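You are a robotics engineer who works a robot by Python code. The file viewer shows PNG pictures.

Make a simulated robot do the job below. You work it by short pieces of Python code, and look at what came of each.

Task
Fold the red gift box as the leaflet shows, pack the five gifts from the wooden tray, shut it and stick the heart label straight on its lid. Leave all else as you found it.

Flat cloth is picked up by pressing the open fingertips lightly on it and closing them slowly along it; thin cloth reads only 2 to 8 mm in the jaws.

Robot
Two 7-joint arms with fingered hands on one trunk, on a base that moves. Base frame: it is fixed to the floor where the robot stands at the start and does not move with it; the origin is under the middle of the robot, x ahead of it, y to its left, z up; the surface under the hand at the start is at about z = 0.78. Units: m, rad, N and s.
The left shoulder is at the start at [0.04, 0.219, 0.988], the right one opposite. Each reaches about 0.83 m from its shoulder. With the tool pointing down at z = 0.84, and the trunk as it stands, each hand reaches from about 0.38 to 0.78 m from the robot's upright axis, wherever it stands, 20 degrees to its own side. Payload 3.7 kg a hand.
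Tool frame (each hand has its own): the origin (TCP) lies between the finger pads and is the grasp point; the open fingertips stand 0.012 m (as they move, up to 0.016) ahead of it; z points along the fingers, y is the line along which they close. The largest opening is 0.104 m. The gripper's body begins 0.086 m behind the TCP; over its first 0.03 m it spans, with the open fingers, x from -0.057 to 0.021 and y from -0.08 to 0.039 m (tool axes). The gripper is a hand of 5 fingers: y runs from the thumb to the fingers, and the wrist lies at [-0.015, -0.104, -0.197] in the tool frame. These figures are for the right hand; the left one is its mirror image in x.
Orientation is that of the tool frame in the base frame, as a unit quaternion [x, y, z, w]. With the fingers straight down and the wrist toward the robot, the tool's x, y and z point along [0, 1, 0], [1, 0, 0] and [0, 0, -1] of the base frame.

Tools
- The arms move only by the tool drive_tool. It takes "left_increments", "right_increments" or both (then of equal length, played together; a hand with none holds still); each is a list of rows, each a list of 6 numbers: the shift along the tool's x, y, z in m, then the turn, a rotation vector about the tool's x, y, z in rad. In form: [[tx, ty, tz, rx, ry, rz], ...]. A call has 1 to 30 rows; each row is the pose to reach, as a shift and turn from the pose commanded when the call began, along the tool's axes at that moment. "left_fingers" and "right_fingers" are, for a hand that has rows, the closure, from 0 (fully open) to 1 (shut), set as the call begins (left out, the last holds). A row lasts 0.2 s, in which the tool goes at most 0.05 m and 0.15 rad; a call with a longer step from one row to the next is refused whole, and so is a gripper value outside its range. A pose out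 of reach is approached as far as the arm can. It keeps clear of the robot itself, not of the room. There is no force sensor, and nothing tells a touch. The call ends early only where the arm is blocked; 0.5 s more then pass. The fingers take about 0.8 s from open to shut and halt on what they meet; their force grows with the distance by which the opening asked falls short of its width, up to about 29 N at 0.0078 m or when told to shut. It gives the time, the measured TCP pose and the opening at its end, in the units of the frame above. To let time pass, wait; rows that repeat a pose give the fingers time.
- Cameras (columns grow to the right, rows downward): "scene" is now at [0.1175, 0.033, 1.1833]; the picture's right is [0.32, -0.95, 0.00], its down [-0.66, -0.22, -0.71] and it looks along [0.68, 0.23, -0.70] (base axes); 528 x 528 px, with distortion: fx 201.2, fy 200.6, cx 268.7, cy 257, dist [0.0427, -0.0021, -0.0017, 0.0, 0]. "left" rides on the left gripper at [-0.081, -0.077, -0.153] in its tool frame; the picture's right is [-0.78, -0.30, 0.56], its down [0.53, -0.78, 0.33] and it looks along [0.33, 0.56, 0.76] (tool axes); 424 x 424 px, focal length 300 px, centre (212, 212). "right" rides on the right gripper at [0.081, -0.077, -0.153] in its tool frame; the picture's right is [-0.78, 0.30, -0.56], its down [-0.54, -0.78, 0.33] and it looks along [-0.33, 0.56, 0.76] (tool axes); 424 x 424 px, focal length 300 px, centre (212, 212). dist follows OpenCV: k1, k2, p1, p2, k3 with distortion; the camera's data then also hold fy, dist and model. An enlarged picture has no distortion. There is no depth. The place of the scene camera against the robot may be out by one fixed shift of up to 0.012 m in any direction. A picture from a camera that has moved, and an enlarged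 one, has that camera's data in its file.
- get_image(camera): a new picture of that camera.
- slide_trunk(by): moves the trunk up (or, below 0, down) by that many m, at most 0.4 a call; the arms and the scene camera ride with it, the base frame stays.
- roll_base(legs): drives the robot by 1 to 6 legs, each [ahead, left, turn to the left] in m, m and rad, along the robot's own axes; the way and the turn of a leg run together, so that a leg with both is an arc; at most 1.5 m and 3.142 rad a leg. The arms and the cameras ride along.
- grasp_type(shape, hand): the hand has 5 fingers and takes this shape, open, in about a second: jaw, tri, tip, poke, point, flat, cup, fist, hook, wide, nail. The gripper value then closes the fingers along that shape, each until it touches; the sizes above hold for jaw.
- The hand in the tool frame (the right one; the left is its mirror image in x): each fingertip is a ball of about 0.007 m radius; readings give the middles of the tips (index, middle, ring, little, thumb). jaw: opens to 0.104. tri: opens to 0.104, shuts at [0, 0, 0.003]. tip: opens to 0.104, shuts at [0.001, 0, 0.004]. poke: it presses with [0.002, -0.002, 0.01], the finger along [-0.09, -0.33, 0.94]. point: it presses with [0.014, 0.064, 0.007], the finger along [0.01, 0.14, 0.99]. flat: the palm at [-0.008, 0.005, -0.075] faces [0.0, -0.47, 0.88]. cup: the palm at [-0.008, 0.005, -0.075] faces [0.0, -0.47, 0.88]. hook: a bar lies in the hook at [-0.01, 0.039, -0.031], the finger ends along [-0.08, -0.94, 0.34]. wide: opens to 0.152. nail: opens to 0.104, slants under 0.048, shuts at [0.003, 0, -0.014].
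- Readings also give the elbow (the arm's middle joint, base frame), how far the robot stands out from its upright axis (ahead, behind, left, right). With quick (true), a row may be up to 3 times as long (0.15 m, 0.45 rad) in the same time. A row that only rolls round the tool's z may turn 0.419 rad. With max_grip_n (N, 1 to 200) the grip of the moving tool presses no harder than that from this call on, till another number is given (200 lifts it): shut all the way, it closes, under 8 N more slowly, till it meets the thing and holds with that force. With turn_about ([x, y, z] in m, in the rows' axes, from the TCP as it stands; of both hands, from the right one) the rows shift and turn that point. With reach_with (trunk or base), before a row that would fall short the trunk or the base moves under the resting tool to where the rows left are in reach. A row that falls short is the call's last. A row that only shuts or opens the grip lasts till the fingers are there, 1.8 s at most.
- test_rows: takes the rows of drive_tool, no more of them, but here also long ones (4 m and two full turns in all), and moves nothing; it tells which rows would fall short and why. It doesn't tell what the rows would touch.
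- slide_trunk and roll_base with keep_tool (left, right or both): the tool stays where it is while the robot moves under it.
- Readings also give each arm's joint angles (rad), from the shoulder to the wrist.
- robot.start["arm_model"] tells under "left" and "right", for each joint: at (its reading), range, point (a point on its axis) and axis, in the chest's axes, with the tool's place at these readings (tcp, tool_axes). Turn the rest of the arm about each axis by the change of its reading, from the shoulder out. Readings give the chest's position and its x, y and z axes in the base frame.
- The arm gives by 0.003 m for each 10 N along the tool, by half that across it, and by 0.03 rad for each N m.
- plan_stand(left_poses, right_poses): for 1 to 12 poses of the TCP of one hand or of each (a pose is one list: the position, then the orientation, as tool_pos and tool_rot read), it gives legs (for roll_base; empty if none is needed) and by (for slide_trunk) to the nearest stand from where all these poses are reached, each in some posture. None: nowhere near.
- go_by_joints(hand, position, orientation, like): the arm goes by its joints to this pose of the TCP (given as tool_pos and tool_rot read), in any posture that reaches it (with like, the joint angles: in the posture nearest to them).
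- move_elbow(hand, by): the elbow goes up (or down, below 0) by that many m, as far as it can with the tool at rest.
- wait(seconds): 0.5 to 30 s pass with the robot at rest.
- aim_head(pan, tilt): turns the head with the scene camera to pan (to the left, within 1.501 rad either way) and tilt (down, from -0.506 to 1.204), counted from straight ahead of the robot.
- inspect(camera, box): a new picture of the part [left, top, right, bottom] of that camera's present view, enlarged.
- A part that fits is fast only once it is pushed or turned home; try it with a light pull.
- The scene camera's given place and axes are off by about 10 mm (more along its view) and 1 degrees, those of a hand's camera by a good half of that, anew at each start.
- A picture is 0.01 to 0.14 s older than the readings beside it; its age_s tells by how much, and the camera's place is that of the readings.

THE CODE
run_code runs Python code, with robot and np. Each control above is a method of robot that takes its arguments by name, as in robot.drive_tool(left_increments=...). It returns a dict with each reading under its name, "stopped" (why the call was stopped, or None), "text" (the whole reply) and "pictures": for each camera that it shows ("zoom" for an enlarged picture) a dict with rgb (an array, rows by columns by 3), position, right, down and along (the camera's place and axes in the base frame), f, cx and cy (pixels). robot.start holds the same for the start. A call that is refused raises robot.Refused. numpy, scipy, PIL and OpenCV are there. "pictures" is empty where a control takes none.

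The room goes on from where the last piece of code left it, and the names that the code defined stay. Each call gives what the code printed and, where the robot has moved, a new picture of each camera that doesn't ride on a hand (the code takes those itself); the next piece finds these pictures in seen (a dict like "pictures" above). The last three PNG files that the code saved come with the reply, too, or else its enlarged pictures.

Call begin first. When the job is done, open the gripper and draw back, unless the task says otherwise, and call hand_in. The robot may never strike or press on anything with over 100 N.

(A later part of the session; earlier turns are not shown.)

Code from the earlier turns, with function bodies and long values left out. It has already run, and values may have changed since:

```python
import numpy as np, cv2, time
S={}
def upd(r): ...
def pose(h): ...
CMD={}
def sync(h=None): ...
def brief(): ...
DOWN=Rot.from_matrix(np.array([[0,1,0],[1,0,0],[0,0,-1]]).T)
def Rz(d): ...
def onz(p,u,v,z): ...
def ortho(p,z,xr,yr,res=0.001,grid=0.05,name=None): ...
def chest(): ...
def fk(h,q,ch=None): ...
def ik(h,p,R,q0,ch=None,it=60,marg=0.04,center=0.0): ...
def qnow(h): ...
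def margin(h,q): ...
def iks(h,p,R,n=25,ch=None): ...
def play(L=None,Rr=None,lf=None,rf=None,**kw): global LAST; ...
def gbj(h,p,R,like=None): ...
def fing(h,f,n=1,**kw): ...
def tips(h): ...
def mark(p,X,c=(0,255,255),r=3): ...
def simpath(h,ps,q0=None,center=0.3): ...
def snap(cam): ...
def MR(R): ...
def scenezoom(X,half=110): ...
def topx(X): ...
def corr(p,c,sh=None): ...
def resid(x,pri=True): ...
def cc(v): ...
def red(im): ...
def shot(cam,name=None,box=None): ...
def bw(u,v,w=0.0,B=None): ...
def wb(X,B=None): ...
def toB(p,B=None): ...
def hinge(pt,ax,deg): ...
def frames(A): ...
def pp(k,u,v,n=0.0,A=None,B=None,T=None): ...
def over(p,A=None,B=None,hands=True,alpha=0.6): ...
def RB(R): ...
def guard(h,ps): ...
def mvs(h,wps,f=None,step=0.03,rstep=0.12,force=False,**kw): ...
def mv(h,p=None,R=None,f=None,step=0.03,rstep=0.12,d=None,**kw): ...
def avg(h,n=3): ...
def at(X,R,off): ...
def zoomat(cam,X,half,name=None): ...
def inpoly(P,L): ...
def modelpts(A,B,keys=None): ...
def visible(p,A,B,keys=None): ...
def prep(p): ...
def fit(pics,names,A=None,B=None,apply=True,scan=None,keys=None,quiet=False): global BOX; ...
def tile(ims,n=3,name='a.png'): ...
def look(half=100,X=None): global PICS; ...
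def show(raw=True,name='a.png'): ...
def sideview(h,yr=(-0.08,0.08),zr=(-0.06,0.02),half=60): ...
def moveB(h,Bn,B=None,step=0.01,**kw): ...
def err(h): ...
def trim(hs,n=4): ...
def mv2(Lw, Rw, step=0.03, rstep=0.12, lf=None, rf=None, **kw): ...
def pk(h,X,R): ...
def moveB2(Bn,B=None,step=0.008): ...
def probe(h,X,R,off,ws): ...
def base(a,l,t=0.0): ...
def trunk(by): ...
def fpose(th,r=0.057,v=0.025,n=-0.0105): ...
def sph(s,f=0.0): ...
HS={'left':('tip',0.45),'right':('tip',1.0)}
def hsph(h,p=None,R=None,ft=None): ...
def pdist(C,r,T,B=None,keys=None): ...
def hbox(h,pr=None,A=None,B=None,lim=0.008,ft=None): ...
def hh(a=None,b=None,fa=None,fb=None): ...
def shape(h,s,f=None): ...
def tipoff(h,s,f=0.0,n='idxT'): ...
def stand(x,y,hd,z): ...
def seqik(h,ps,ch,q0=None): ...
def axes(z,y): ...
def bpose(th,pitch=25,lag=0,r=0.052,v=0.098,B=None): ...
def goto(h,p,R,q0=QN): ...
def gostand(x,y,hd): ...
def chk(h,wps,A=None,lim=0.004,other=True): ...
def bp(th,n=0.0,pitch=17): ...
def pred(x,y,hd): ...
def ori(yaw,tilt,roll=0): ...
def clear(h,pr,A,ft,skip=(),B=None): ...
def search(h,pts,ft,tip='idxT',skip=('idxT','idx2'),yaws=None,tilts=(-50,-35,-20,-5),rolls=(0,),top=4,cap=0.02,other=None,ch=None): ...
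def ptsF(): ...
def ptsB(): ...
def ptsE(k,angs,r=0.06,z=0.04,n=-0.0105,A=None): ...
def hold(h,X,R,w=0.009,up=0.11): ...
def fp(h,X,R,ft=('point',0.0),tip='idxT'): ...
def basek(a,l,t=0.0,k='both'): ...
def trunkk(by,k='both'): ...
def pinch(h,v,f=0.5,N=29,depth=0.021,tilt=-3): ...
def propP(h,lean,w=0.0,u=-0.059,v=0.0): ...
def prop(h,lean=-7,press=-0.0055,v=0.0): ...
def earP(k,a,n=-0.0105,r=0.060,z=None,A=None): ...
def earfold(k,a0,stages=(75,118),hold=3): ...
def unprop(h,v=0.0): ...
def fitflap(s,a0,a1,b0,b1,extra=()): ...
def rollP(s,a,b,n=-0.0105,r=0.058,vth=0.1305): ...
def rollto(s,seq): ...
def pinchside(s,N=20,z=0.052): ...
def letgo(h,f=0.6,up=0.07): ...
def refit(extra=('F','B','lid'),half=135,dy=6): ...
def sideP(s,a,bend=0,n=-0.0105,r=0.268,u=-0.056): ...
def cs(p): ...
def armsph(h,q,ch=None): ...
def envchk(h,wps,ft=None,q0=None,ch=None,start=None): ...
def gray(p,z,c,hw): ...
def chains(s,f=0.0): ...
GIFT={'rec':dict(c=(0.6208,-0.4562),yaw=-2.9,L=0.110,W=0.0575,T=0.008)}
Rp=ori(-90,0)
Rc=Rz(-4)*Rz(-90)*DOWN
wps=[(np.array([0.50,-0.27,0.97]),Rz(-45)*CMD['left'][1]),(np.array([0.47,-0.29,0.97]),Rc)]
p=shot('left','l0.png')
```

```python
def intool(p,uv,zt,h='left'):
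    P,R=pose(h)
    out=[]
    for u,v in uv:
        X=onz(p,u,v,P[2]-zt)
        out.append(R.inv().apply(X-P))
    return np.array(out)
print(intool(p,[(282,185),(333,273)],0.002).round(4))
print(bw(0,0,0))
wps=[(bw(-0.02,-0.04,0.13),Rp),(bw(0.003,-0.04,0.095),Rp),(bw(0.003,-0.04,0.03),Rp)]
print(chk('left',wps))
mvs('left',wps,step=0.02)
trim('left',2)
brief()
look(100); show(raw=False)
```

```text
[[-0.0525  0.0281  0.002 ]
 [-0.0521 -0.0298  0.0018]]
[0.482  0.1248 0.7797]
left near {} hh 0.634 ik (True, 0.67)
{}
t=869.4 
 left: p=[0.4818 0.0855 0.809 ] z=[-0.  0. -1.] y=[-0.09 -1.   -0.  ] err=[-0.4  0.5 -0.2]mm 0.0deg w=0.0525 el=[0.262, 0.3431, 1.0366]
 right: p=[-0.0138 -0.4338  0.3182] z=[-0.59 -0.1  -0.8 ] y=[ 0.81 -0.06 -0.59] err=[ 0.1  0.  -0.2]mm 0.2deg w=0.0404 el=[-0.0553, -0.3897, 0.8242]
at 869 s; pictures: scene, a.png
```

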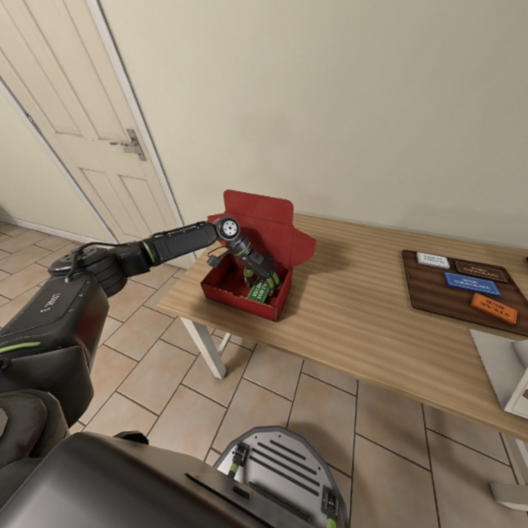

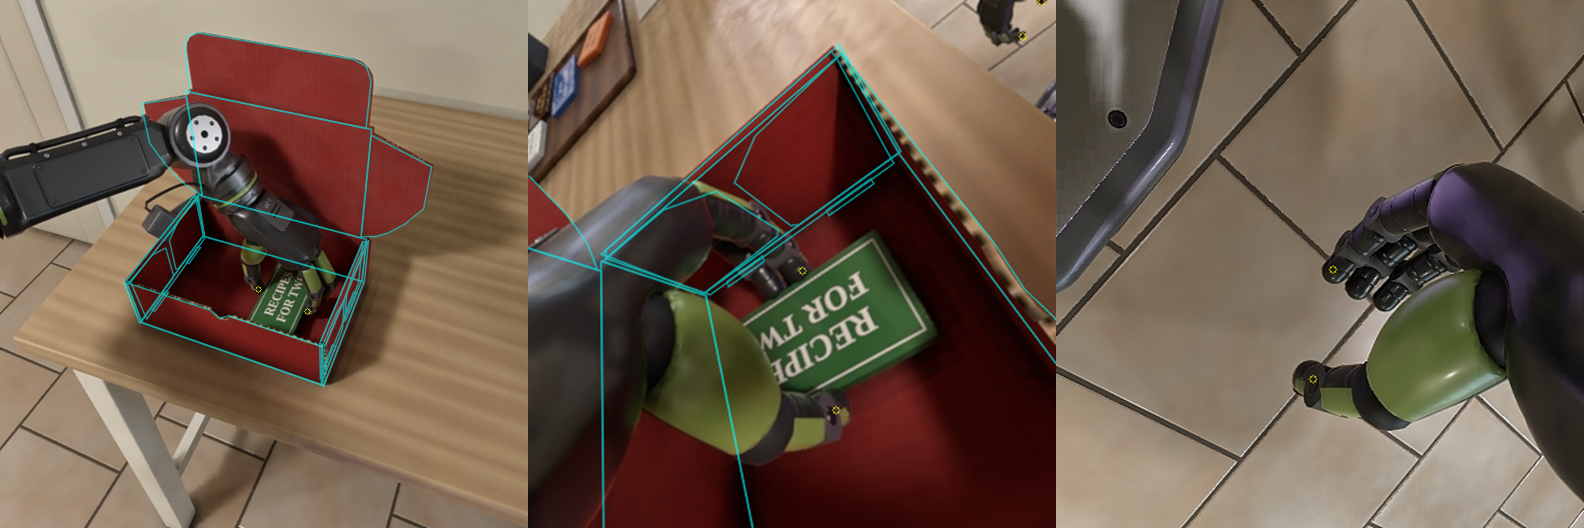

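```python
def place(u,v,w,fopen=0.37,R=None):
    R=R or ori(-90,0)
    mvs('left',[(bw(u,v,w),R)],step=0.006)
    brief()
    fing('left',fopen,n=2)
    brief()
    wps=[(bw(u,v,0.095),R),(bw(u-0.03,v,0.14),R),(bw(-0.085,-0.04,0.19),R)]
    print(chk('left',wps))
    mvs('left',wps[:1],step=0.015)
    mvs('left',wps[1:],step=0.03)
place(0.003,-0.04,0.0155)
look(100); show(raw=False)
```

```text
t=870.3 
 left: p=[0.4813 0.0851 0.7948] z=[-0. -0. -1.] y=[-0.1 -1.   0. ] err=[ 0.1  0.4 -0.4]mm 0.3deg w=0.0525 el=[0.2636, 0.3441, 1.0311]
 right: p=[-0.0138 -0.4338  0.3182] z=[-0.59 -0.1  -0.8 ] y=[ 0.81 -0.06 -0.59] err=[ 0.1  0.  -0.2]mm 0.2deg w=0.0404 el=[-0.0553, -0.3897, 0.8242]
t=871.8 
 left: p=[0.4813 0.0852 0.7952] z=[ 0. -0. -1.] y=[-0.1 -1.   0. ] err=[0.1 0.5 0. ]mm 0.3deg w=0.0667 el=[0.2589, 0.3404, 1.0301]
 right: p=[-0.0138 -0.4338  0.3182] z=[-0.59 -0.1  -0.8 ] y=[ 0.81 -0.06 -0.59] err=[ 0.1  0.  -0.2]mm 0.2deg w=0.0404 el=[-0.056, -0.3894, 0.8232]
left near {} hh 0.634 ik (True, 0.62)
{}
at 875 s; pictures: scene, a.png
```

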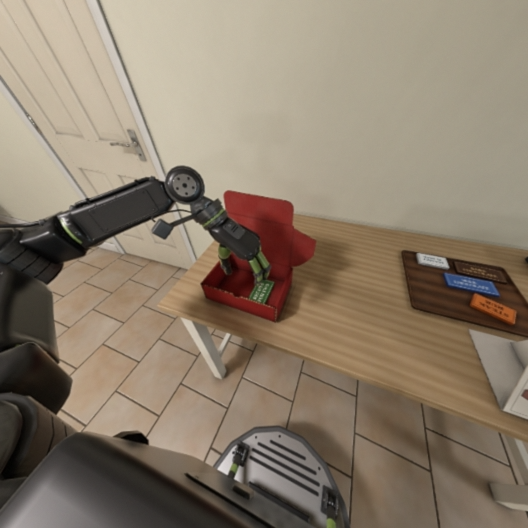

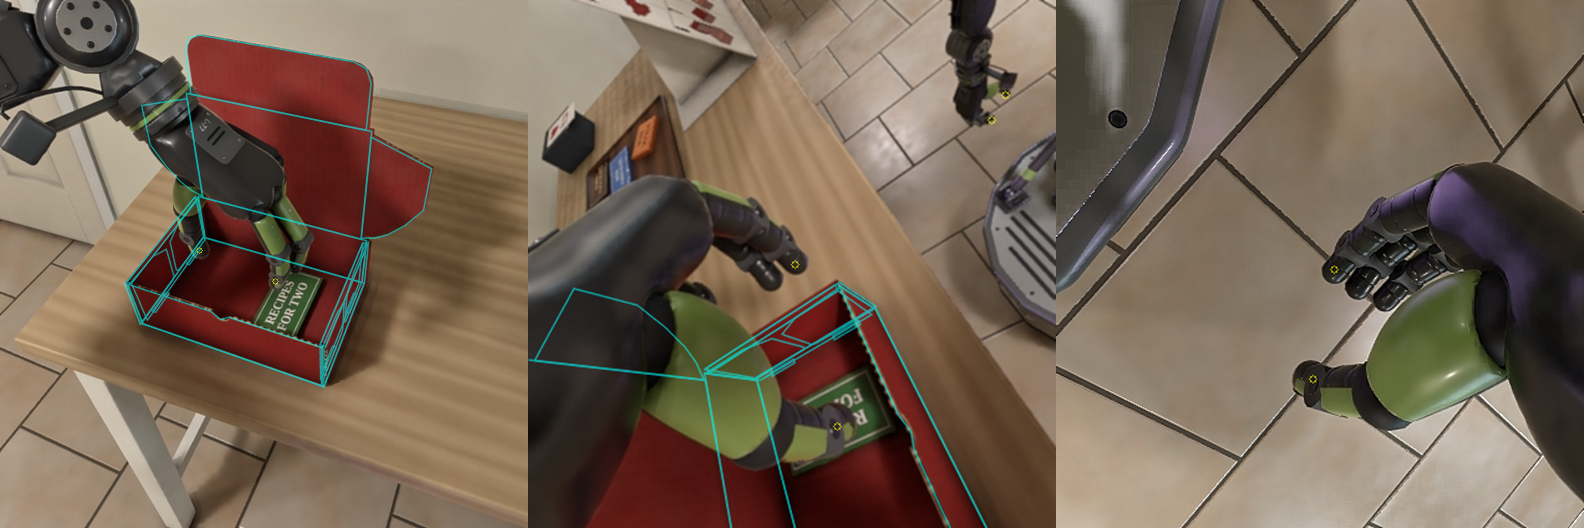

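```python
gostand(0.0,-0.44,-4)
gostand(0.085,-0.445,-4)
brief()
robot.aim_head(pan=0.0,tilt=0.7)
Rv=Rz(-15)*DOWN
wps=[(np.array([0.58,-0.30,0.96]),Rz(-55)*DOWN),(np.array([0.72,-0.44,0.90]),Rv)]
print(envchk('left',wps))
print(GIFT)
```

```text
base None [0.0037, -0.4341, -0.071]
base None [0.0845, -0.4484, -0.073]
t=879.0 
 left: p=[ 0.4944 -0.2758  0.9709] z=[ 0.   -0.01 -1.  ] y=[-0.1  -0.99  0.01] err=[0. 0. 0.]mm 0.0deg w=0.0662 el=[0.3171, 0.0306, 1.1007]
 right: p=[ 0.0836 -0.8022  0.3167] z=[-0.59 -0.09 -0.8 ] y=[ 0.81 -0.06 -0.59] err=[0. 0. 0.]mm 0.0deg w=0.0404 el=[0.0485, -0.7558, 0.8231]
left: leaflet-hand 0.083 leaflet-arm 0.137 box/table-arm 0.110 margin 0.62 elbow [ 0.45 -0.16  1.08]
0.08330145992427124
{'rec': {'c': (0.6208, -0.4562), 'yaw': -2.9, 'L': 0.11, 'W': 0.0575, 'T': 0.008}}
at 880 s; pictures: scene
```

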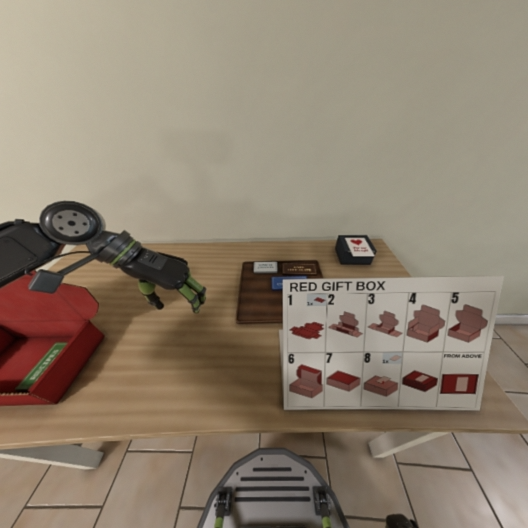

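```python
mvs('left',wps,step=0.03,f=0.0)
brief()
p=shot('left','l0.png')
im=ortho(p,0.795,(0.52,0.86),(-0.74,-0.36),res=0.0005,grid=0.02,name='o.png')
```

```text
t=883.7 
 left: p=[ 0.7192 -0.4396  0.9005] z=[-0. -0. -1.] y=[ 0.97 -0.26 -0.  ] err=[-0.8  0.4  0.5]mm 0.2deg w=0.0965 el=[0.4483, -0.1606, 1.0873]
 right: p=[ 0.0833 -0.8025  0.3163] z=[-0.59 -0.1  -0.8 ] y=[ 0.81 -0.06 -0.59] err=[-0.3 -0.3 -0.4]mm 0.1deg w=0.0404 el=[0.0479, -0.7557, 0.8238]
at 884 s; pictures: scene, l0.png, o.png
```

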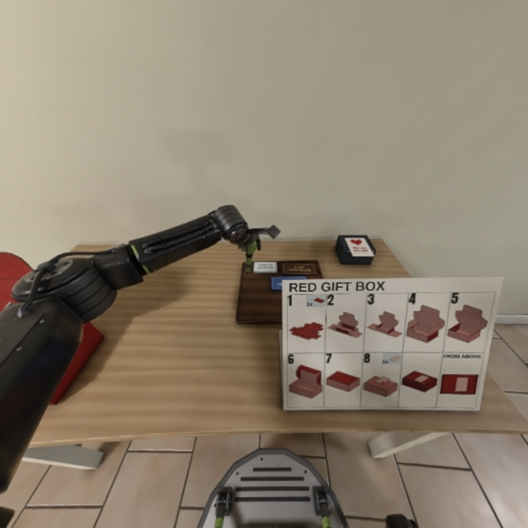

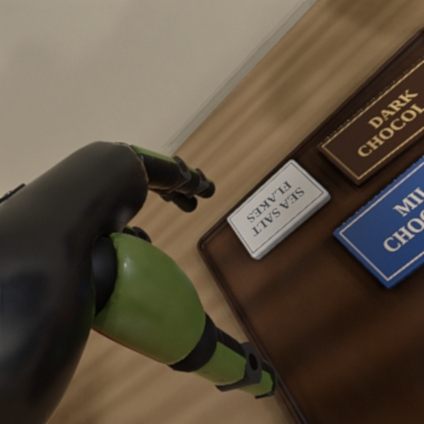

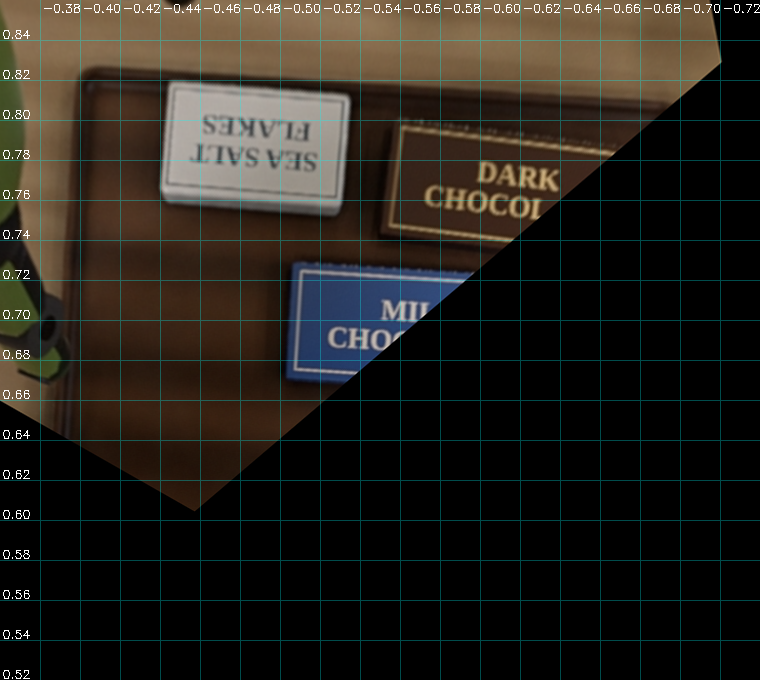

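```python
def Ryaw(a): return Rz(a)*DOWN
def godown(x,y,yaw,f=0.33,z=0.7985,zup=0.83,go=True):
    R=Ryaw(yaw)
    wps=[(np.array([x,y,zup]),R),(np.array([x,y,z+0.012]),R)]
    c=envchk('left',wps,ft=('tri',f))
    if c is None or c<0.015: raise Exception('clearance')
    mvs('left',wps,f=f,step=0.025)
    trim('left',3)
    brief()
    return R
R=godown(0.698,-0.526,-3.5,f=0.31)
p=shot('left','l0.png')
im=ortho(p,0.795,(0.60,0.84),(-0.70,-0.44),res=0.0004,grid=0.02,name='o.png')
```

```text
left: leaflet-hand 0.057 leaflet-arm 0.051 box/table-arm 0.130 margin 0.47 elbow [ 0.44 -0.25  1.04]
t=889.3 
 left: p=[ 0.6967 -0.526   0.8118] z=[ 0.    0.01 -1.  ] y=[ 1.   -0.06  0.  ] err=[-0.9  0.3 -0.2]mm 0.1deg w=0.0718 el=[0.4469, -0.2518, 1.0458]
 right: p=[ 0.0834 -0.8027  0.3162] z=[-0.59 -0.1  -0.8 ] y=[ 0.81 -0.06 -0.59] err=[-0.2 -0.5 -0.5]mm 0.1deg w=0.0404 el=[0.0503, -0.7569, 0.8213]
at 889 s; pictures: scene, l0.png, o.png
```

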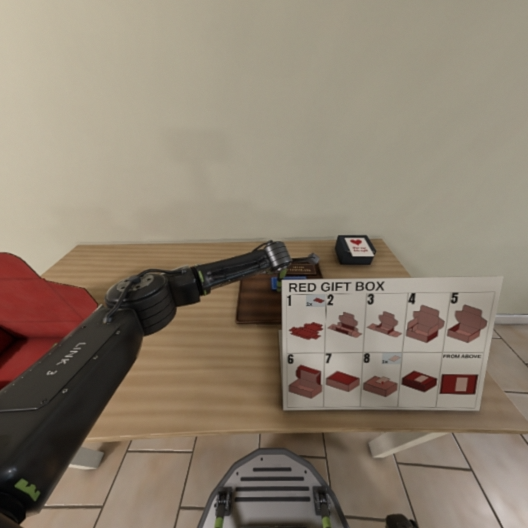

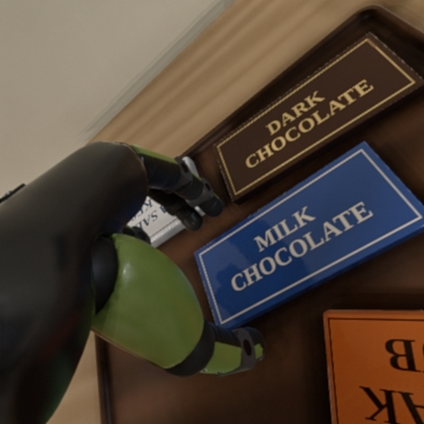

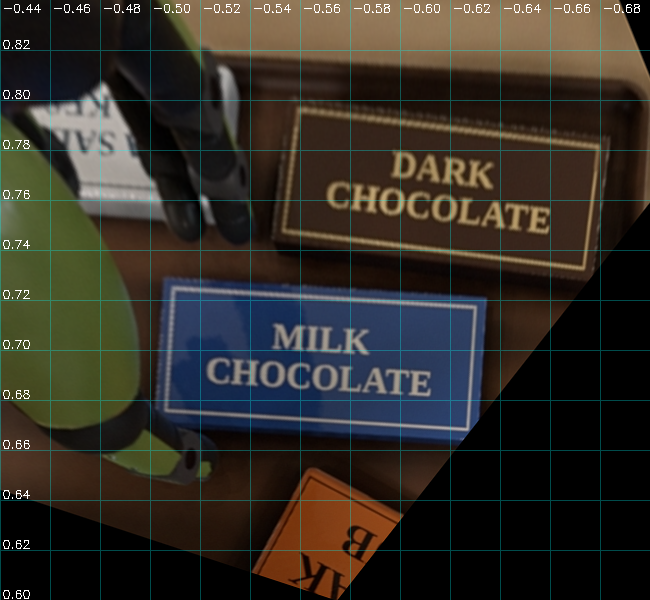

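```python
mv('left',np.array([0.6978,-0.526,0.7985]),R,step=0.006)
brief()
fing('left',0.62,n=3,max_grip_n=12)
brief()
mv('left',np.array([0.6978,-0.526,0.8005]),R,step=0.006)
mv('left',np.array([0.695,-0.441,0.8005]),R,step=0.012)
brief()
p=shot('left','l0.png')
im=ortho(p,0.797,(0.60,0.84),(-0.66,-0.38),res=0.0004,grid=0.02,name='o.png')
```

```text
t=890.1 
 left: p=[ 0.6977 -0.5253  0.7998] z=[-0. -0. -1.] y=[ 1.   -0.06  0.  ] err=[-0.1  0.7  1.3]mm 0.2deg w=0.0718 el=[0.4458, -0.2552, 1.0406]
 right: p=[ 0.0834 -0.8026  0.3162] z=[-0.59 -0.1  -0.8 ] y=[ 0.81 -0.06 -0.59] err=[-0.2 -0.4 -0.5]mm 0.1deg w=0.0404 el=[0.0503, -0.7569, 0.8213]
t=891.5 
 left: p=[ 0.6977 -0.5255  0.8003] z=[-0. -0. -1.] y=[ 1.   -0.06  0.  ] err=[-0.1  0.5  1.8]mm 0.2deg w=0.0518 el=[0.4458, -0.2552, 1.0406]
 right: p=[ 0.0843 -0.8027  0.3165] z=[-0.59 -0.09 -0.8 ] y=[ 0.81 -0.06 -0.59] err=[ 0.7 -0.5 -0.2]mm 0.0deg w=0.0404 el=[0.0503, -0.7569, 0.8213]
t=894.4 
 left: p=[ 0.6964 -0.4427  0.8048] z=[ 0.01 -0.01 -1.  ] y=[ 1.   -0.06  0.01] err=[ 1.4 -1.7  4.3]mm 0.5deg w=0.0409 el=[0.443, -0.1669, 1.0423]
 right: p=[ 0.0842 -0.8026  0.3167] z=[-0.59 -0.09 -0.8 ] y=[ 0.81 -0.06 -0.59] err=[ 0.6 -0.4  0. ]mm 0.0deg w=0.0404 el=[0.0469, -0.7566, 0.8221]
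at 894 s; pictures: scene, l0.png, o.png
```

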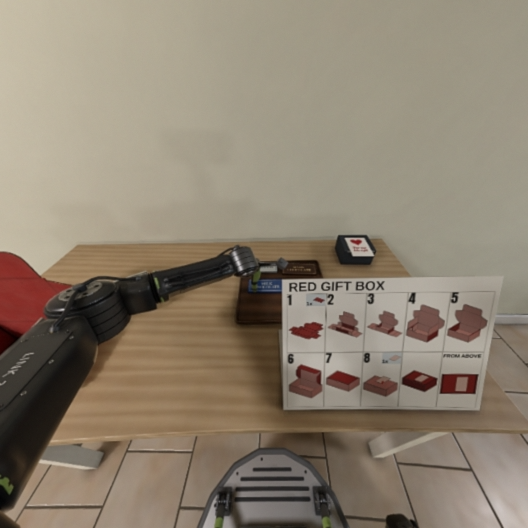

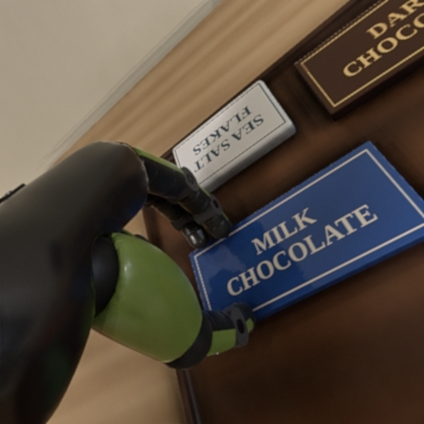

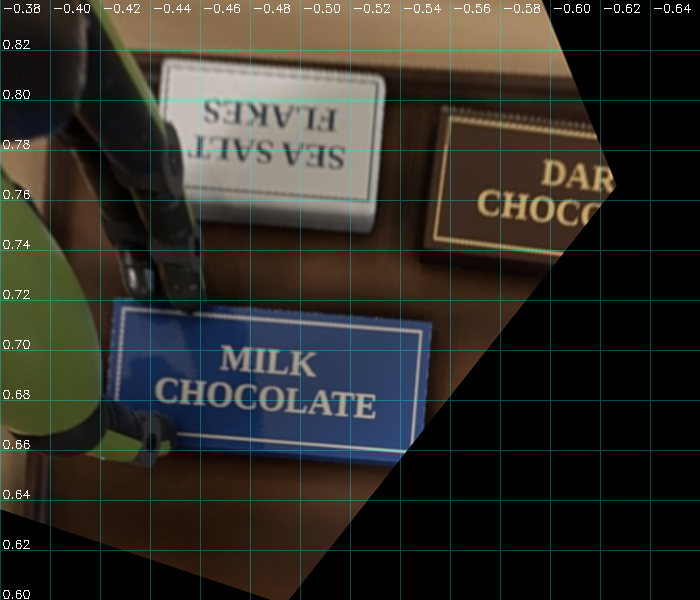

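```python
mv('left',np.array([0.695,-0.441,0.806]),R,step=0.006,f=0.31)
fing('left',0.31,n=1)
mv('left',np.array([0.690,-0.488,0.822]),R,step=0.02)
trim('left',2)
p=shot('left','l0.png')
im=ortho(p,0.7945,(0.60,0.84),(-0.66,-0.38),res=0.0004,grid=0.02,name='o.png')
```

```text
at 898 s; pictures: scene, l0.png, o.png
```

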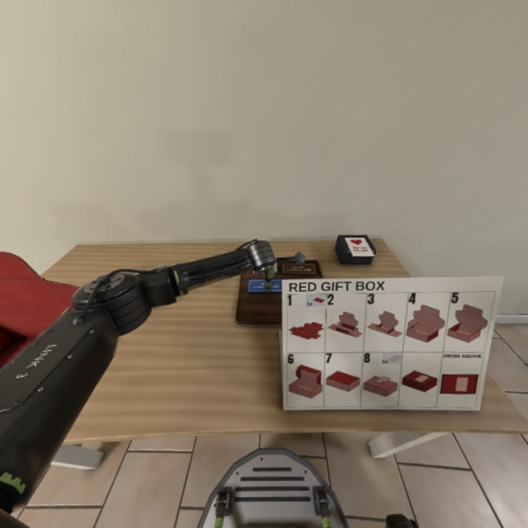

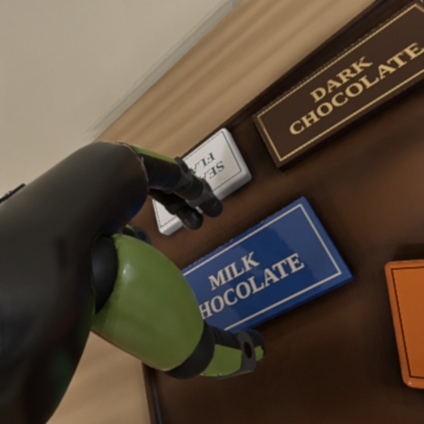

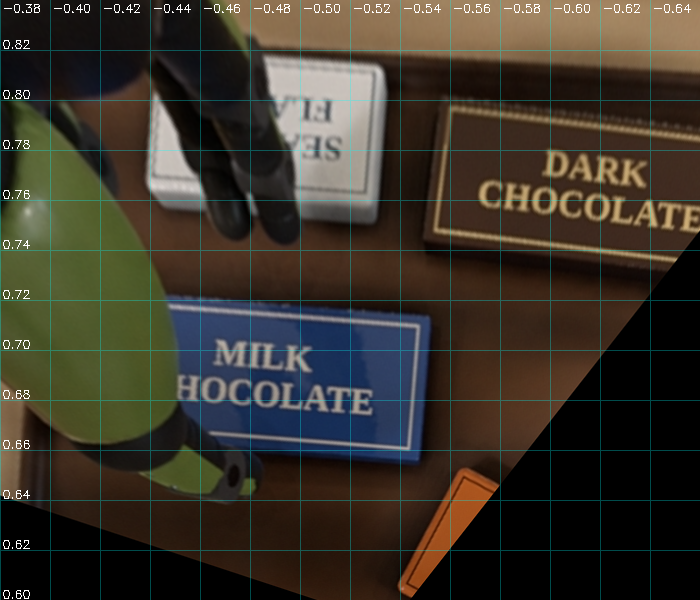

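```python
R=Ryaw(-4.4)
def eb(h='left'):
    P,Rr=pose(h); print('p',P.round(4),'err',((P-CMD[h][0])*1000).round(1),'w',S[h+'_opening'] if h+'_opening' in S else None)
mv('left',np.array([0.6898,-0.485,0.808]),R,step=0.01); trim('left',3); brief()
mv('left',np.array([0.6898,-0.485,0.7955]),R,step=0.005); brief()
fing('left',0.62,n=3,max_grip_n=8); brief()
mv('left',np.array([0.6898,-0.485,0.810]),R,step=0.005); brief()
p=shot('left','l0.png')
```

```text
t=900.0 
 left: p=[ 0.69   -0.4832  0.8094] z=[-0. -0. -1.] y=[ 1.   -0.08 -0.  ] err=[-0.6  0.8 -0.4]mm 0.1deg w=0.0707 el=[0.447, -0.2073, 1.046]
 right: p=[ 0.0843 -0.8027  0.3166] z=[-0.59 -0.1  -0.8 ] y=[ 0.81 -0.06 -0.59] err=[ 0.7 -0.5 -0.1]mm 0.2deg w=0.0404 el=[0.0495, -0.7562, 0.8244]
t=901.1 
 left: p=[ 0.6892 -0.4862  0.7966] z=[-0. -0. -1.] y=[ 1.   -0.07 -0.  ] err=[-0.6 -1.2  1.1]mm 0.2deg w=0.0707 el=[0.4473, -0.207, 1.0388]
 right: p=[ 0.0842 -0.8026  0.3167] z=[-0.59 -0.1  -0.8 ] y=[ 0.81 -0.06 -0.59] err=[ 0.6 -0.4  0. ]mm 0.2deg w=0.0404 el=[0.0495, -0.7562, 0.8244]
t=902.6 
 left: p=[ 0.69   -0.4862  0.7964] z=[ 0. -0. -1.] y=[ 1.   -0.07  0.  ] err=[ 0.2 -1.2  0.9]mm 0.3deg w=0.053 el=[0.4433, -0.2099, 1.0398]
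 right: p=[ 0.0842 -0.8026  0.3167] z=[-0.59 -0.1  -0.8 ] y=[ 0.81 -0.06 -0.59] err=[ 0.6 -0.4  0. ]mm 0.2deg w=0.0404 el=[0.0495, -0.7562, 0.8244]
t=903.6 
 left: p=[ 0.6888 -0.4864  0.8104] z=[ 0.  0. -1.] y=[ 1.   -0.08  0.  ] err=[-1.  -1.4  0.4]mm 0.1deg w=0.0534 el=[0.446, -0.2053, 1.0432]
 right: p=[ 0.0843 -0.8027  0.3167] z=[-0.59 -0.1  -0.8 ] y=[ 0.81 -0.06 -0.59] err=[ 0.7 -0.5  0. ]mm 0.2deg w=0.0404 el=[0.0495, -0.7562, 0.8244]
at 904 s; pictures: scene, l0.png
```

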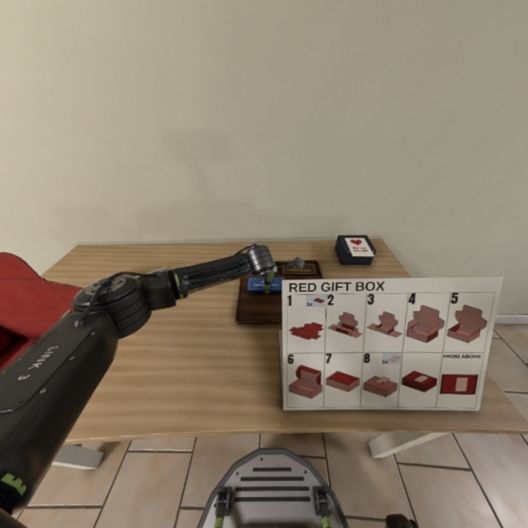

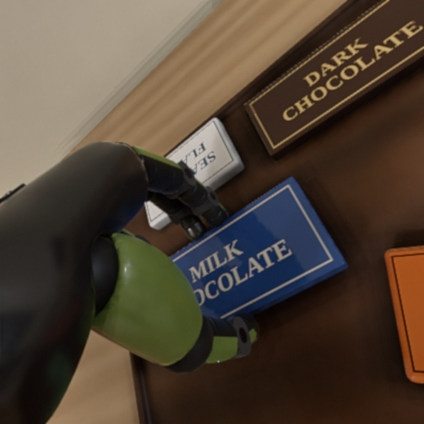

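```python
print(intool(p,[(291,176),(347,267)],0.002).round(4))
def carry1(R):
    P=CMD['left'][0]
    wps=[(np.array([P[0],P[1]+0.005,0.825]),R),(np.array([0.66,-0.34,0.83]),Ryaw(-20)),(np.array([0.58,-0.28,0.85]),Ryaw(-60)),(np.array([0.53,-0.28,0.905]),Ryaw(-94))]
    c=envchk('left',wps)
    if c is None or c<0.015: raise Exception('clearance')
    mvs('left',wps,step=0.02,rstep=0.1)
    brief()
carry1(R)
p=shot('left','l0.png')
```

```text
[[-0.063   0.0276  0.0019]
 [-0.0624 -0.032   0.0019]]
left: leaflet-hand 0.062 leaflet-arm 0.068 box/table-arm 0.074 margin 0.64 elbow [0.33 0.01 1.07]
t=909.0 
 left: p=[ 0.5301 -0.2796  0.9048] z=[ 0. -0. -1.] y=[-0.07 -1.    0.  ] err=[ 0.1  0.4 -0.2]mm 0.2deg w=0.0528 el=[0.331, 0.0181, 1.0995]
 right: p=[ 0.0838 -0.8024  0.3178] z=[-0.59 -0.09 -0.8 ] y=[ 0.81 -0.06 -0.59] err=[ 0.2 -0.2  1.1]mm 0.2deg w=0.0404 el=[0.0473, -0.7563, 0.8225]
at 909 s; pictures: scene, l0.png
```

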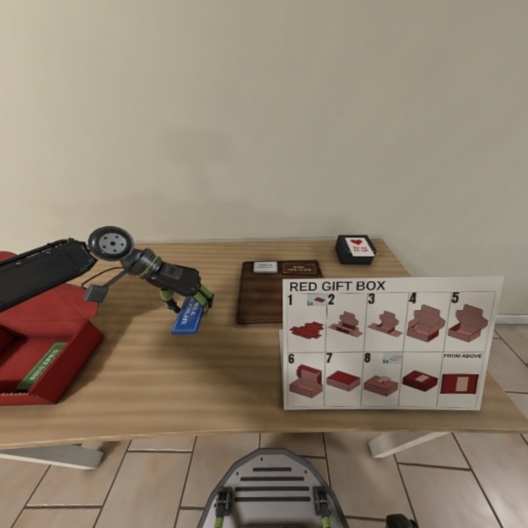

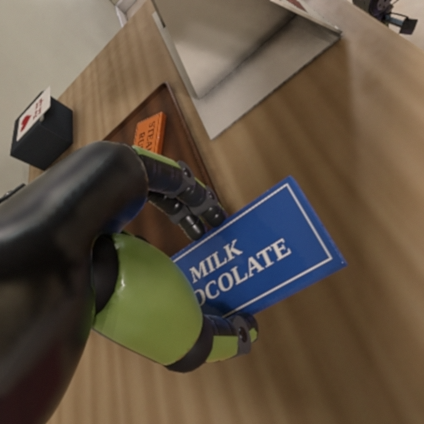

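```python
def tobox():
    gostand(-0.02,-0.42,-4)
    gostand(-0.02,-0.08,-4)
    robot.aim_head(pan=0.35,tilt=0.75)
    brief()
tobox()
Rp=ori(-90,0)
# bar centre is at tool x=+0.002, y=-0.002
u,v=0.002,0.050
wps=[(bw(u-0.01,v,0.115),Rp),(bw(u,v,0.10),Rp)]
print(chk('left',wps))
mvs('left',wps,step=0.02); trim('left',2)
look(100); show(raw=False)
```

```text
base None [-0.023, -0.4185, -0.074]
base None [-0.0181, -0.0796, -0.071]
t=913.6 
 left: p=[0.4265 0.0866 0.9045] z=[ 0. -0. -1.] y=[-0.07 -1.   -0.  ] err=[0. 0. 0.]mm 0.0deg w=0.0528 el=[0.2268, 0.386, 1.0958]
 right: p=[-0.0178 -0.4345  0.318 ] z=[-0.59 -0.09 -0.8 ] y=[ 0.81 -0.06 -0.59] err=[0. 0. 0.]mm 0.0deg w=0.0404 el=[-0.0543, -0.3916, 0.8192]
left near {} hh 0.665 ik (True, 0.57)
{}
at 918 s; pictures: scene, a.png
```

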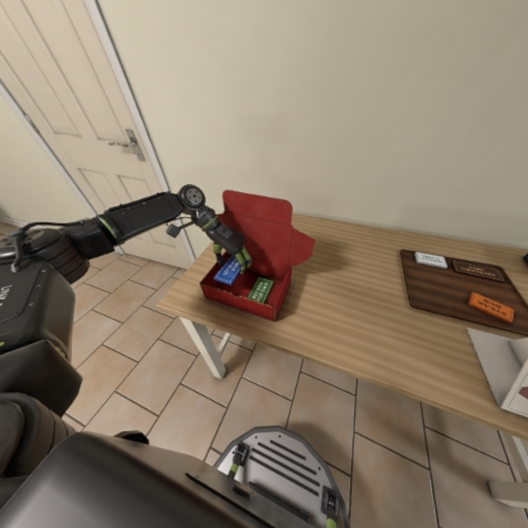

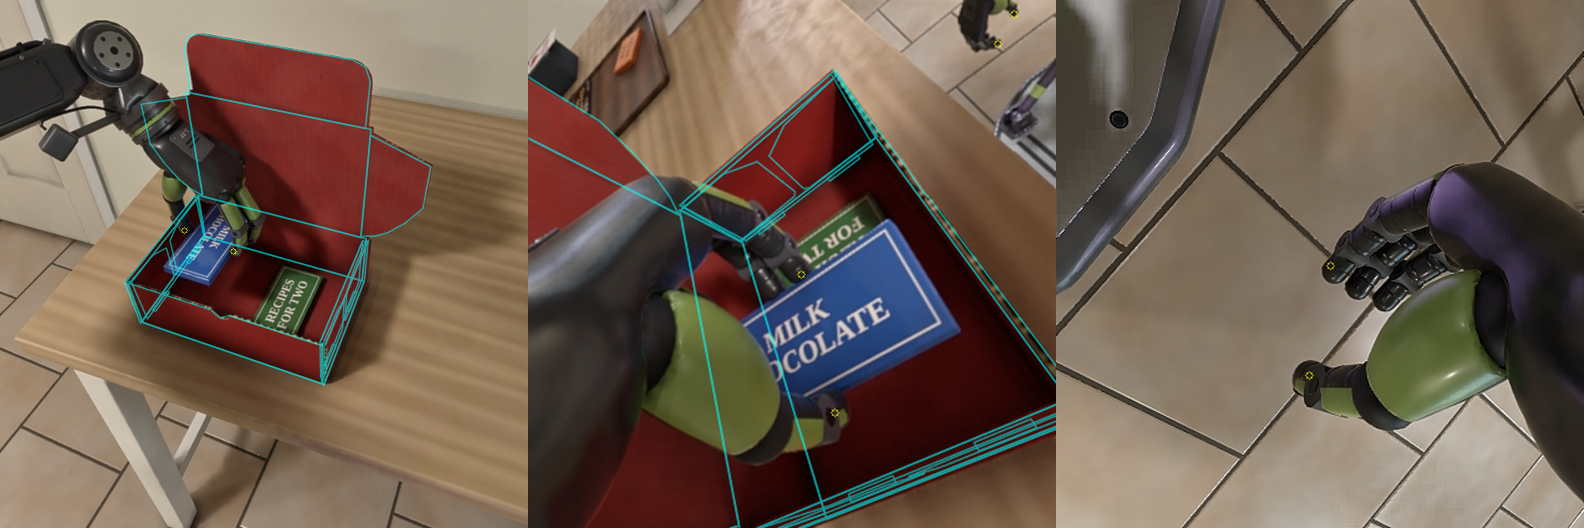

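```python
v=0.048
print(chk('left',[(bw(u,v,0.03),Rp)]), hbox('left',(bw(u,v,0.02),Rp),ft=('tri',0.37),lim=0.012))
mvs('left',[(bw(u,v,0.03),Rp)],step=0.012); trim('left',2)
place(u,v,0.0145)
look(100); show(raw=False)
```

```text
left near {} hh 0.694 ik (True, 0.66)
{} {'base': (6, 'midT'), 'table': (9, 'midT')}
t=921.9 
 left: p=[0.489  0.1738 0.7953] z=[ 0.  0. -1.] y=[-0.1 -1.  -0. ] err=[0.5 1.4 1.1]mm 0.3deg w=0.0528 el=[0.2416, 0.3682, 1.0566]
 right: p=[-0.0179 -0.4344  0.3181] z=[-0.59 -0.1  -0.8 ] y=[ 0.81 -0.06 -0.59] err=[-0.1  0.1  0.1]mm 0.3deg w=0.0404 el=[-0.0585, -0.3872, 0.8228]
t=923.4 
 left: p=[0.4894 0.1738 0.7953] z=[ 0.  0. -1.] y=[-0.1 -1.  -0. ] err=[0.9 1.4 1.1]mm 0.3deg w=0.0671 el=[0.2416, 0.3682, 1.0566]
 right: p=[-0.0179 -0.4344  0.3181] z=[-0.59 -0.09 -0.8 ] y=[ 0.81 -0.06 -0.59] err=[-0.1  0.1  0.1]mm 0.2deg w=0.0404 el=[-0.0585, -0.3872, 0.8228]
left near {} hh 0.678 ik (True, 0.54)
{}
at 927 s; pictures: scene, a.png
```

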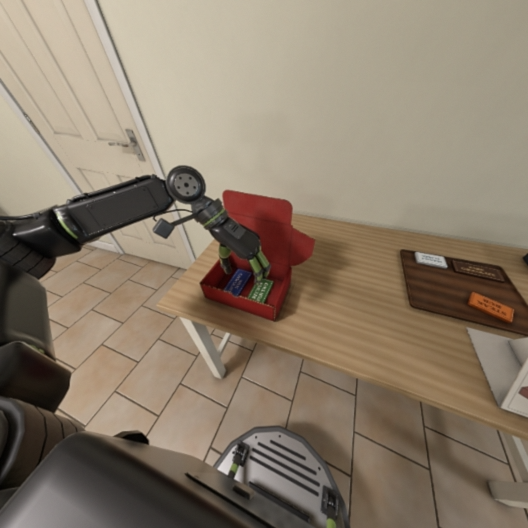

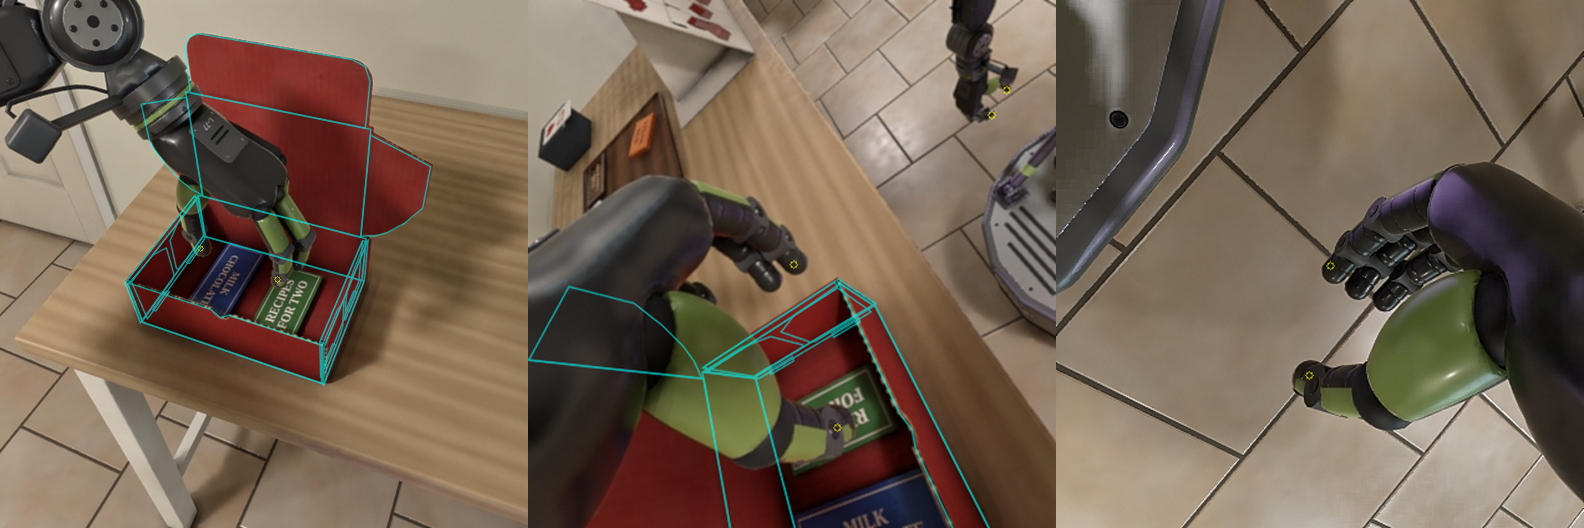

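```python
def totray(x=0.085,y=-0.445):
    gostand(-0.02,y,-4)
    gostand(x,y,-4)
    robot.aim_head(pan=0.0,tilt=0.7)
    brief()
totray(0.095,-0.50)
wps=[(np.array([0.62,-0.36,0.95]),Ryaw(-55)),(np.array([0.74,-0.50,0.88]),Ryaw(-25)),(np.array([0.80,-0.58,0.85]),Ryaw(-25))]
print(envchk('left',wps))
print(envchk('left',wps+[(np.array([0.755,-0.655,0.80]),Ryaw(-6.5))]))
```

```text
base None [-0.0194, -0.5033, -0.073]
base None [0.0915, -0.4994, -0.076]
t=931.5 
 left: p=[ 0.5055 -0.3249  0.9686] z=[ 0.  0. -1.] y=[-0.1 -1.  -0. ] err=[0. 0. 0.]mm 0.0deg w=0.0668 el=[0.3245, -0.0164, 1.1201]
 right: p=[ 0.0925 -0.8529  0.318 ] z=[-0.59 -0.1  -0.8 ] y=[ 0.81 -0.06 -0.59] err=[0. 0. 0.]mm 0.0deg w=0.0404 el=[0.0535, -0.8079, 0.8225]
IK fails at [ 0.8  -0.58  0.85]
None
IK fails at [ 0.8  -0.58  0.85]
None
at 933 s; pictures: scene
```

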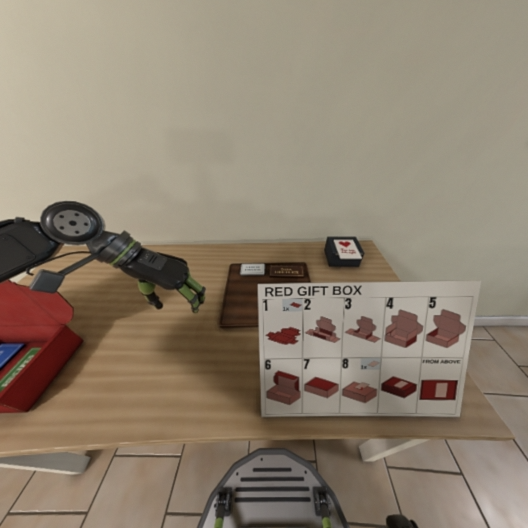

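```python
w0=[(np.array([0.62,-0.36,0.95]),Ryaw(-55)),(np.array([0.73,-0.50,0.88]),Ryaw(-10))]
for P,a in [((0.77,-0.58,0.85),-6),((0.755,-0.655,0.797),-6.5),((0.76,-0.63,0.797),-6.5),((0.765,-0.60,0.797),-6.5)]:
    print(P,envchk('left',w0+[(np.array(P),Ryaw(a))]))
for st in [(0.09,-0.55,-4),(0.09,-0.6,-4),(0.09,-0.50,-20),(0.085,-0.55,-15)]:
  for z in (1.12,1.07):
    ch=stand(*st,z)
    r=seqik('left',[(np.array([0.73,-0.50,0.88]),Ryaw(-10)),(np.array([0.755,-0.655,0.797]),Ryaw(-6.5))],ch,np.array([1.0,.6,-1.2,1.6,1.0,-1.2,0.5]))
    print(st,z,None if r is None else (r[0],r[1][-1]))
```

```text
left: leaflet-hand 0.066 leaflet-arm 0.044 box/table-arm 0.125 margin 0.30 elbow [ 0.45 -0.36  1.07]
(0.77, -0.58, 0.85) 0.04391734135218092
IK fails at [ 0.755 -0.655  0.797]
(0.755, -0.655, 0.797) None
IK fails at [ 0.76  -0.63   0.797]
(0.76, -0.63, 0.797) None
left: leaflet-hand 0.066 leaflet-arm 0.010 box/table-arm 0.125 margin 0.16 elbow [ 0.43 -0.4   1.04]
(0.765, -0.6, 0.797) 0.010039865328855577
(0.09, -0.55, -4) 1.12 (0.19151188511014677, (array([ 1.2817, -0.2099, -1.3658,  0.4956,  0.7418, -0.9612,  0.8298]), array([ 0.4318, -0.4403,  1.0378])))
(0.09, -0.55, -4) 1.07 (0.24801058856218555, (array([ 1.3707, -0.1534, -1.4016,  0.6261,  0.8211, -1.064 ,  0.8602]), array([ 0.4432, -0.4238,  1.0128])))
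(0.09, -0.6, -4) 1.12 (0.4020614911480461, (array([ 1.2387,  0.0006, -1.3301,  0.7905,  0.6923, -1.0397,  0.8675]), array([ 0.4432, -0.4249,  1.0223])))
(0.09, -0.6, -4) 1.07 (0.4393157995575357, (array([ 1.339 ,  0.0379, -1.3728,  0.8748,  0.7893, -1.119 ,  0.8863]), array([ 0.4526, -0.4139,  1.002 ])))
(0.09, -0.5, -20) 1.12 (0.5559411013451024, (array([ 1.2464,  0.1545, -1.3567,  0.8869,  0.6564, -1.1444,  1.0951]), array([ 0.4943, -0.3832,  1.0244])))
(0.09, -0.5, -20) 1.07 (0.592875809334141, (array([ 1.3602,  0.1914, -1.4247,  0.9632,  0.7726, -1.2105,  1.1117]), array([ 0.5052, -0.375 ,  1.0082])))
(0.085, -0.55, -15) 1.12 (0.564902711670477, (array([ 1.2288,  0.1635, -1.3272,  0.9184,  0.6558, -1.1208,  1.0157]), array([ 0.4766, -0.395 ,  1.0198])))
(0.085, -0.55, -15) 1.07 (0.6010734945292625, (array([ 1.3405,  0.1996, -1.3891,  0.9926,  0.7668, -1.1888,  1.0331]), array([ 0.487 , -0.3863,  1.0029])))
at 933 s; pictures: none, as the robot has not moved
```

```python
import io,contextlib
print({k:(v if not isinstance(v,dict) else '...') for k,v in S.items() if k not in ('text','pictures')}.keys())
print([ (k,S[k]) for k in S if 'out' in k or 'stand' in k or 'ext' in k])
QN=np.array([1.0,.6,-1.2,1.6,1.0,-1.2,0.5])
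for st in [(0.08,-0.44,-25),(0.08,-0.40,-35),(0.08,-0.46,-35),(0.08,-0.36,-45),(0.08,-0.42,-45),(0.08,-0.5,-20)]:
  for z in (1.12,1.2):
    ch=stand(*st,z)
    s0=(np.array([0.68,-0.42,0.90]),Ryaw(-30))
    r=seqik('left',[s0],ch,QN)
    if r is None: print(st,z,'no'); continue
    print(st,z,end=' ')
    envchk('left',[(np.array([0.75,-0.60,0.85]),Ryaw(-6.5)),(np.array([0.755,-0.655,0.797]),Ryaw(-6.5))],q0=r[1][-1][0],ch=ch,start=s0)
```

```text
dict_keys(['stopped', 't', 'left_tool_pos', 'left_tool_rot', 'left_grip_width', 'left_shape', 'left_fingertips', 'left_joint angles', 'left_elbow', 'right_tool_pos', 'right_tool_rot', 'right_grip_width', 'right_shape', 'right_fingertips', 'right_joint angles', 'right_elbow', 'trunk travel left (down, up)', 'robot x, y, heading', 'stands out', 'chest position', 'chest axes', 'head pan, tilt', 'right hand out of reach, approached as far as the arm can', "right joints allow a turn about the tool's z of", "left joints allow a turn about the tool's z of"])
[('stands out', [0.467, 0.369, 0.567, 0.403]), ('right hand out of reach, approached as far as the arm can', 'row 1 (row 1: the arm is stretched; short by 0.022 m and 0.07 rad)'), ("right joints allow a turn about the tool's z of", [3.665, -2.443]), ("left joints allow a turn about the tool's z of", [2.443, -3.316])]
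(0.08, -0.44, -25) 1.12 left: leaflet-hand 0.066 leaflet-arm 0.023 box/table-arm 0.059 margin 0.44 elbow [ 0.48 -0.39  1.03]
(0.08, -0.44, -25) 1.2 IK fails at [ 0.755 -0.655  0.797]
(0.08, -0.4, -35) 1.12 left: leaflet-hand 0.066 leaflet-arm 0.045 box/table-arm 0.041 margin 0.63 elbow [ 0.51 -0.37  1.03]
(0.08, -0.4, -35) 1.2 left: leaflet-hand 0.066 leaflet-arm 0.014 box/table-arm 0.081 margin 0.42 elbow [ 0.48 -0.41  1.07]
(0.08, -0.46, -35) 1.12 left: leaflet-hand 0.066 leaflet-arm 0.061 box/table-arm 0.065 margin 0.56 elbow [ 0.53 -0.36  1.02]
(0.08, -0.46, -35) 1.2 left: leaflet-hand 0.066 leaflet-arm 0.038 box/table-arm 0.106 margin 0.62 elbow [ 0.51 -0.38  1.05]
(0.08, -0.36, -45) 1.12 left: leaflet-hand 0.066 leaflet-arm 0.063 box/table-arm 0.040 margin 0.55 elbow [ 0.54 -0.36  1.03]
(0.08, -0.36, -45) 1.2 left: leaflet-hand 0.066 leaflet-arm 0.036 box/table-arm 0.072 margin 0.58 elbow [ 0.51 -0.38  1.07]
(0.08, -0.42, -45) 1.12 left: leaflet-hand 0.066 leaflet-arm 0.077 box/table-arm 0.064 margin 0.47 elbow [ 0.56 -0.35  1.02]
(0.08, -0.42, -45) 1.2 left: leaflet-hand 0.066 leaflet-arm 0.056 box/table-arm 0.103 margin 0.53 elbow [ 0.53 -0.37  1.05]
(0.08, -0.5, -20) 1.12 left: leaflet-hand 0.066 leaflet-arm 0.026 box/table-arm 0.090 margin 0.53 elbow [ 0.48 -0.39  1.03]
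(0.08, -0.5, -20) 1.2 left: leaflet-hand 0.066 leaflet-arm -0.008 box/table-arm 0.122 margin 0.40 elbow [ 0.46 -0.42  1.07]
at 933 s; pictures: none, as the robot has not moved
```

```python
import dis
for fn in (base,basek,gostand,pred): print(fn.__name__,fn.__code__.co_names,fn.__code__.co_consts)
print(S['robot x, y, heading'],S['chest position'])
```

```text
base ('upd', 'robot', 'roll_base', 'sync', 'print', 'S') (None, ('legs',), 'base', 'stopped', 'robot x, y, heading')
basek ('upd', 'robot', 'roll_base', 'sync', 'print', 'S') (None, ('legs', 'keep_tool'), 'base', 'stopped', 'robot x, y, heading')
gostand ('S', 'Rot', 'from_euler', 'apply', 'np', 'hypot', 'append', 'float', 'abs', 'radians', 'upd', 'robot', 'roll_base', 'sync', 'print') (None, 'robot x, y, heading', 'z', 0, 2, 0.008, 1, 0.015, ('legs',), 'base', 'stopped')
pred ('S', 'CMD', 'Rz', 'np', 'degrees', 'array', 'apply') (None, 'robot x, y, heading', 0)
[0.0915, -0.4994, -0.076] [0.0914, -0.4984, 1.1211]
at 933 s; pictures: none, as the robot has not moved
```

```python
def gostandk(x,y,hd,k='left'):
    x0,y0,h0=S['robot x, y, heading']
    d=Rz(-np.degrees(h0)).apply([x-x0,y-y0,0])
    legs=[]
    if np.hypot(d[0],d[1])>0.008: legs.append([float(d[0]),float(d[1]),0.0])
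    dt=np.radians(hd)-h0
    if abs(dt)>0.015: legs.append([0.0,0.0,float(dt)])
    upd(robot.roll_base(legs=legs,keep_tool=k)); sync()
    print('base',S['stopped'],S['robot x, y, heading'])
mvs('left',[(np.array([0.62,-0.36,0.95]),Ryaw(-55)),(np.array([0.68,-0.42,0.92]),Ryaw(-35))])
gostandk(0.08,-0.46,-35)
brief()
wps=[(np.array([0.76,-0.52,0.88]),Ryaw(-15)),(np.array([0.805,-0.585,0.85]),Ryaw(-10))]
c=envchk('left',wps)
if c and c>0.03:
    mvs('left',wps,f=0.1); trim('left',2)
    p=shot('left','l0.png')
    im=ortho(p,0.795,(0.70,0.84),(-0.72,-0.50),res=0.00025,grid=0.02,name='o.png')
```

```text
base None [0.0802, -0.4559, -0.616]
t=941.1 
 left: p=[ 0.6767 -0.4239  0.9201] z=[-0. -0. -1.] y=[ 0.81 -0.58 -0.  ] err=[0. 0. 0.]mm 0.0deg w=0.0668 el=[0.4737, -0.0882, 1.1197]
 right: p=[-0.1029 -0.7609  0.3172] z=[-0.55  0.22 -0.8 ] y=[ 0.66 -0.47 -0.59] err=[0. 0. 0.]mm 0.0deg w=0.0404 el=[-0.11, -0.702, 0.8235]
left: leaflet-hand 0.074 leaflet-arm 0.117 box/table-arm 0.095 margin 0.57 elbow [ 0.55 -0.3   1.07]
at 945 s; pictures: scene, l0.png, o.png
```

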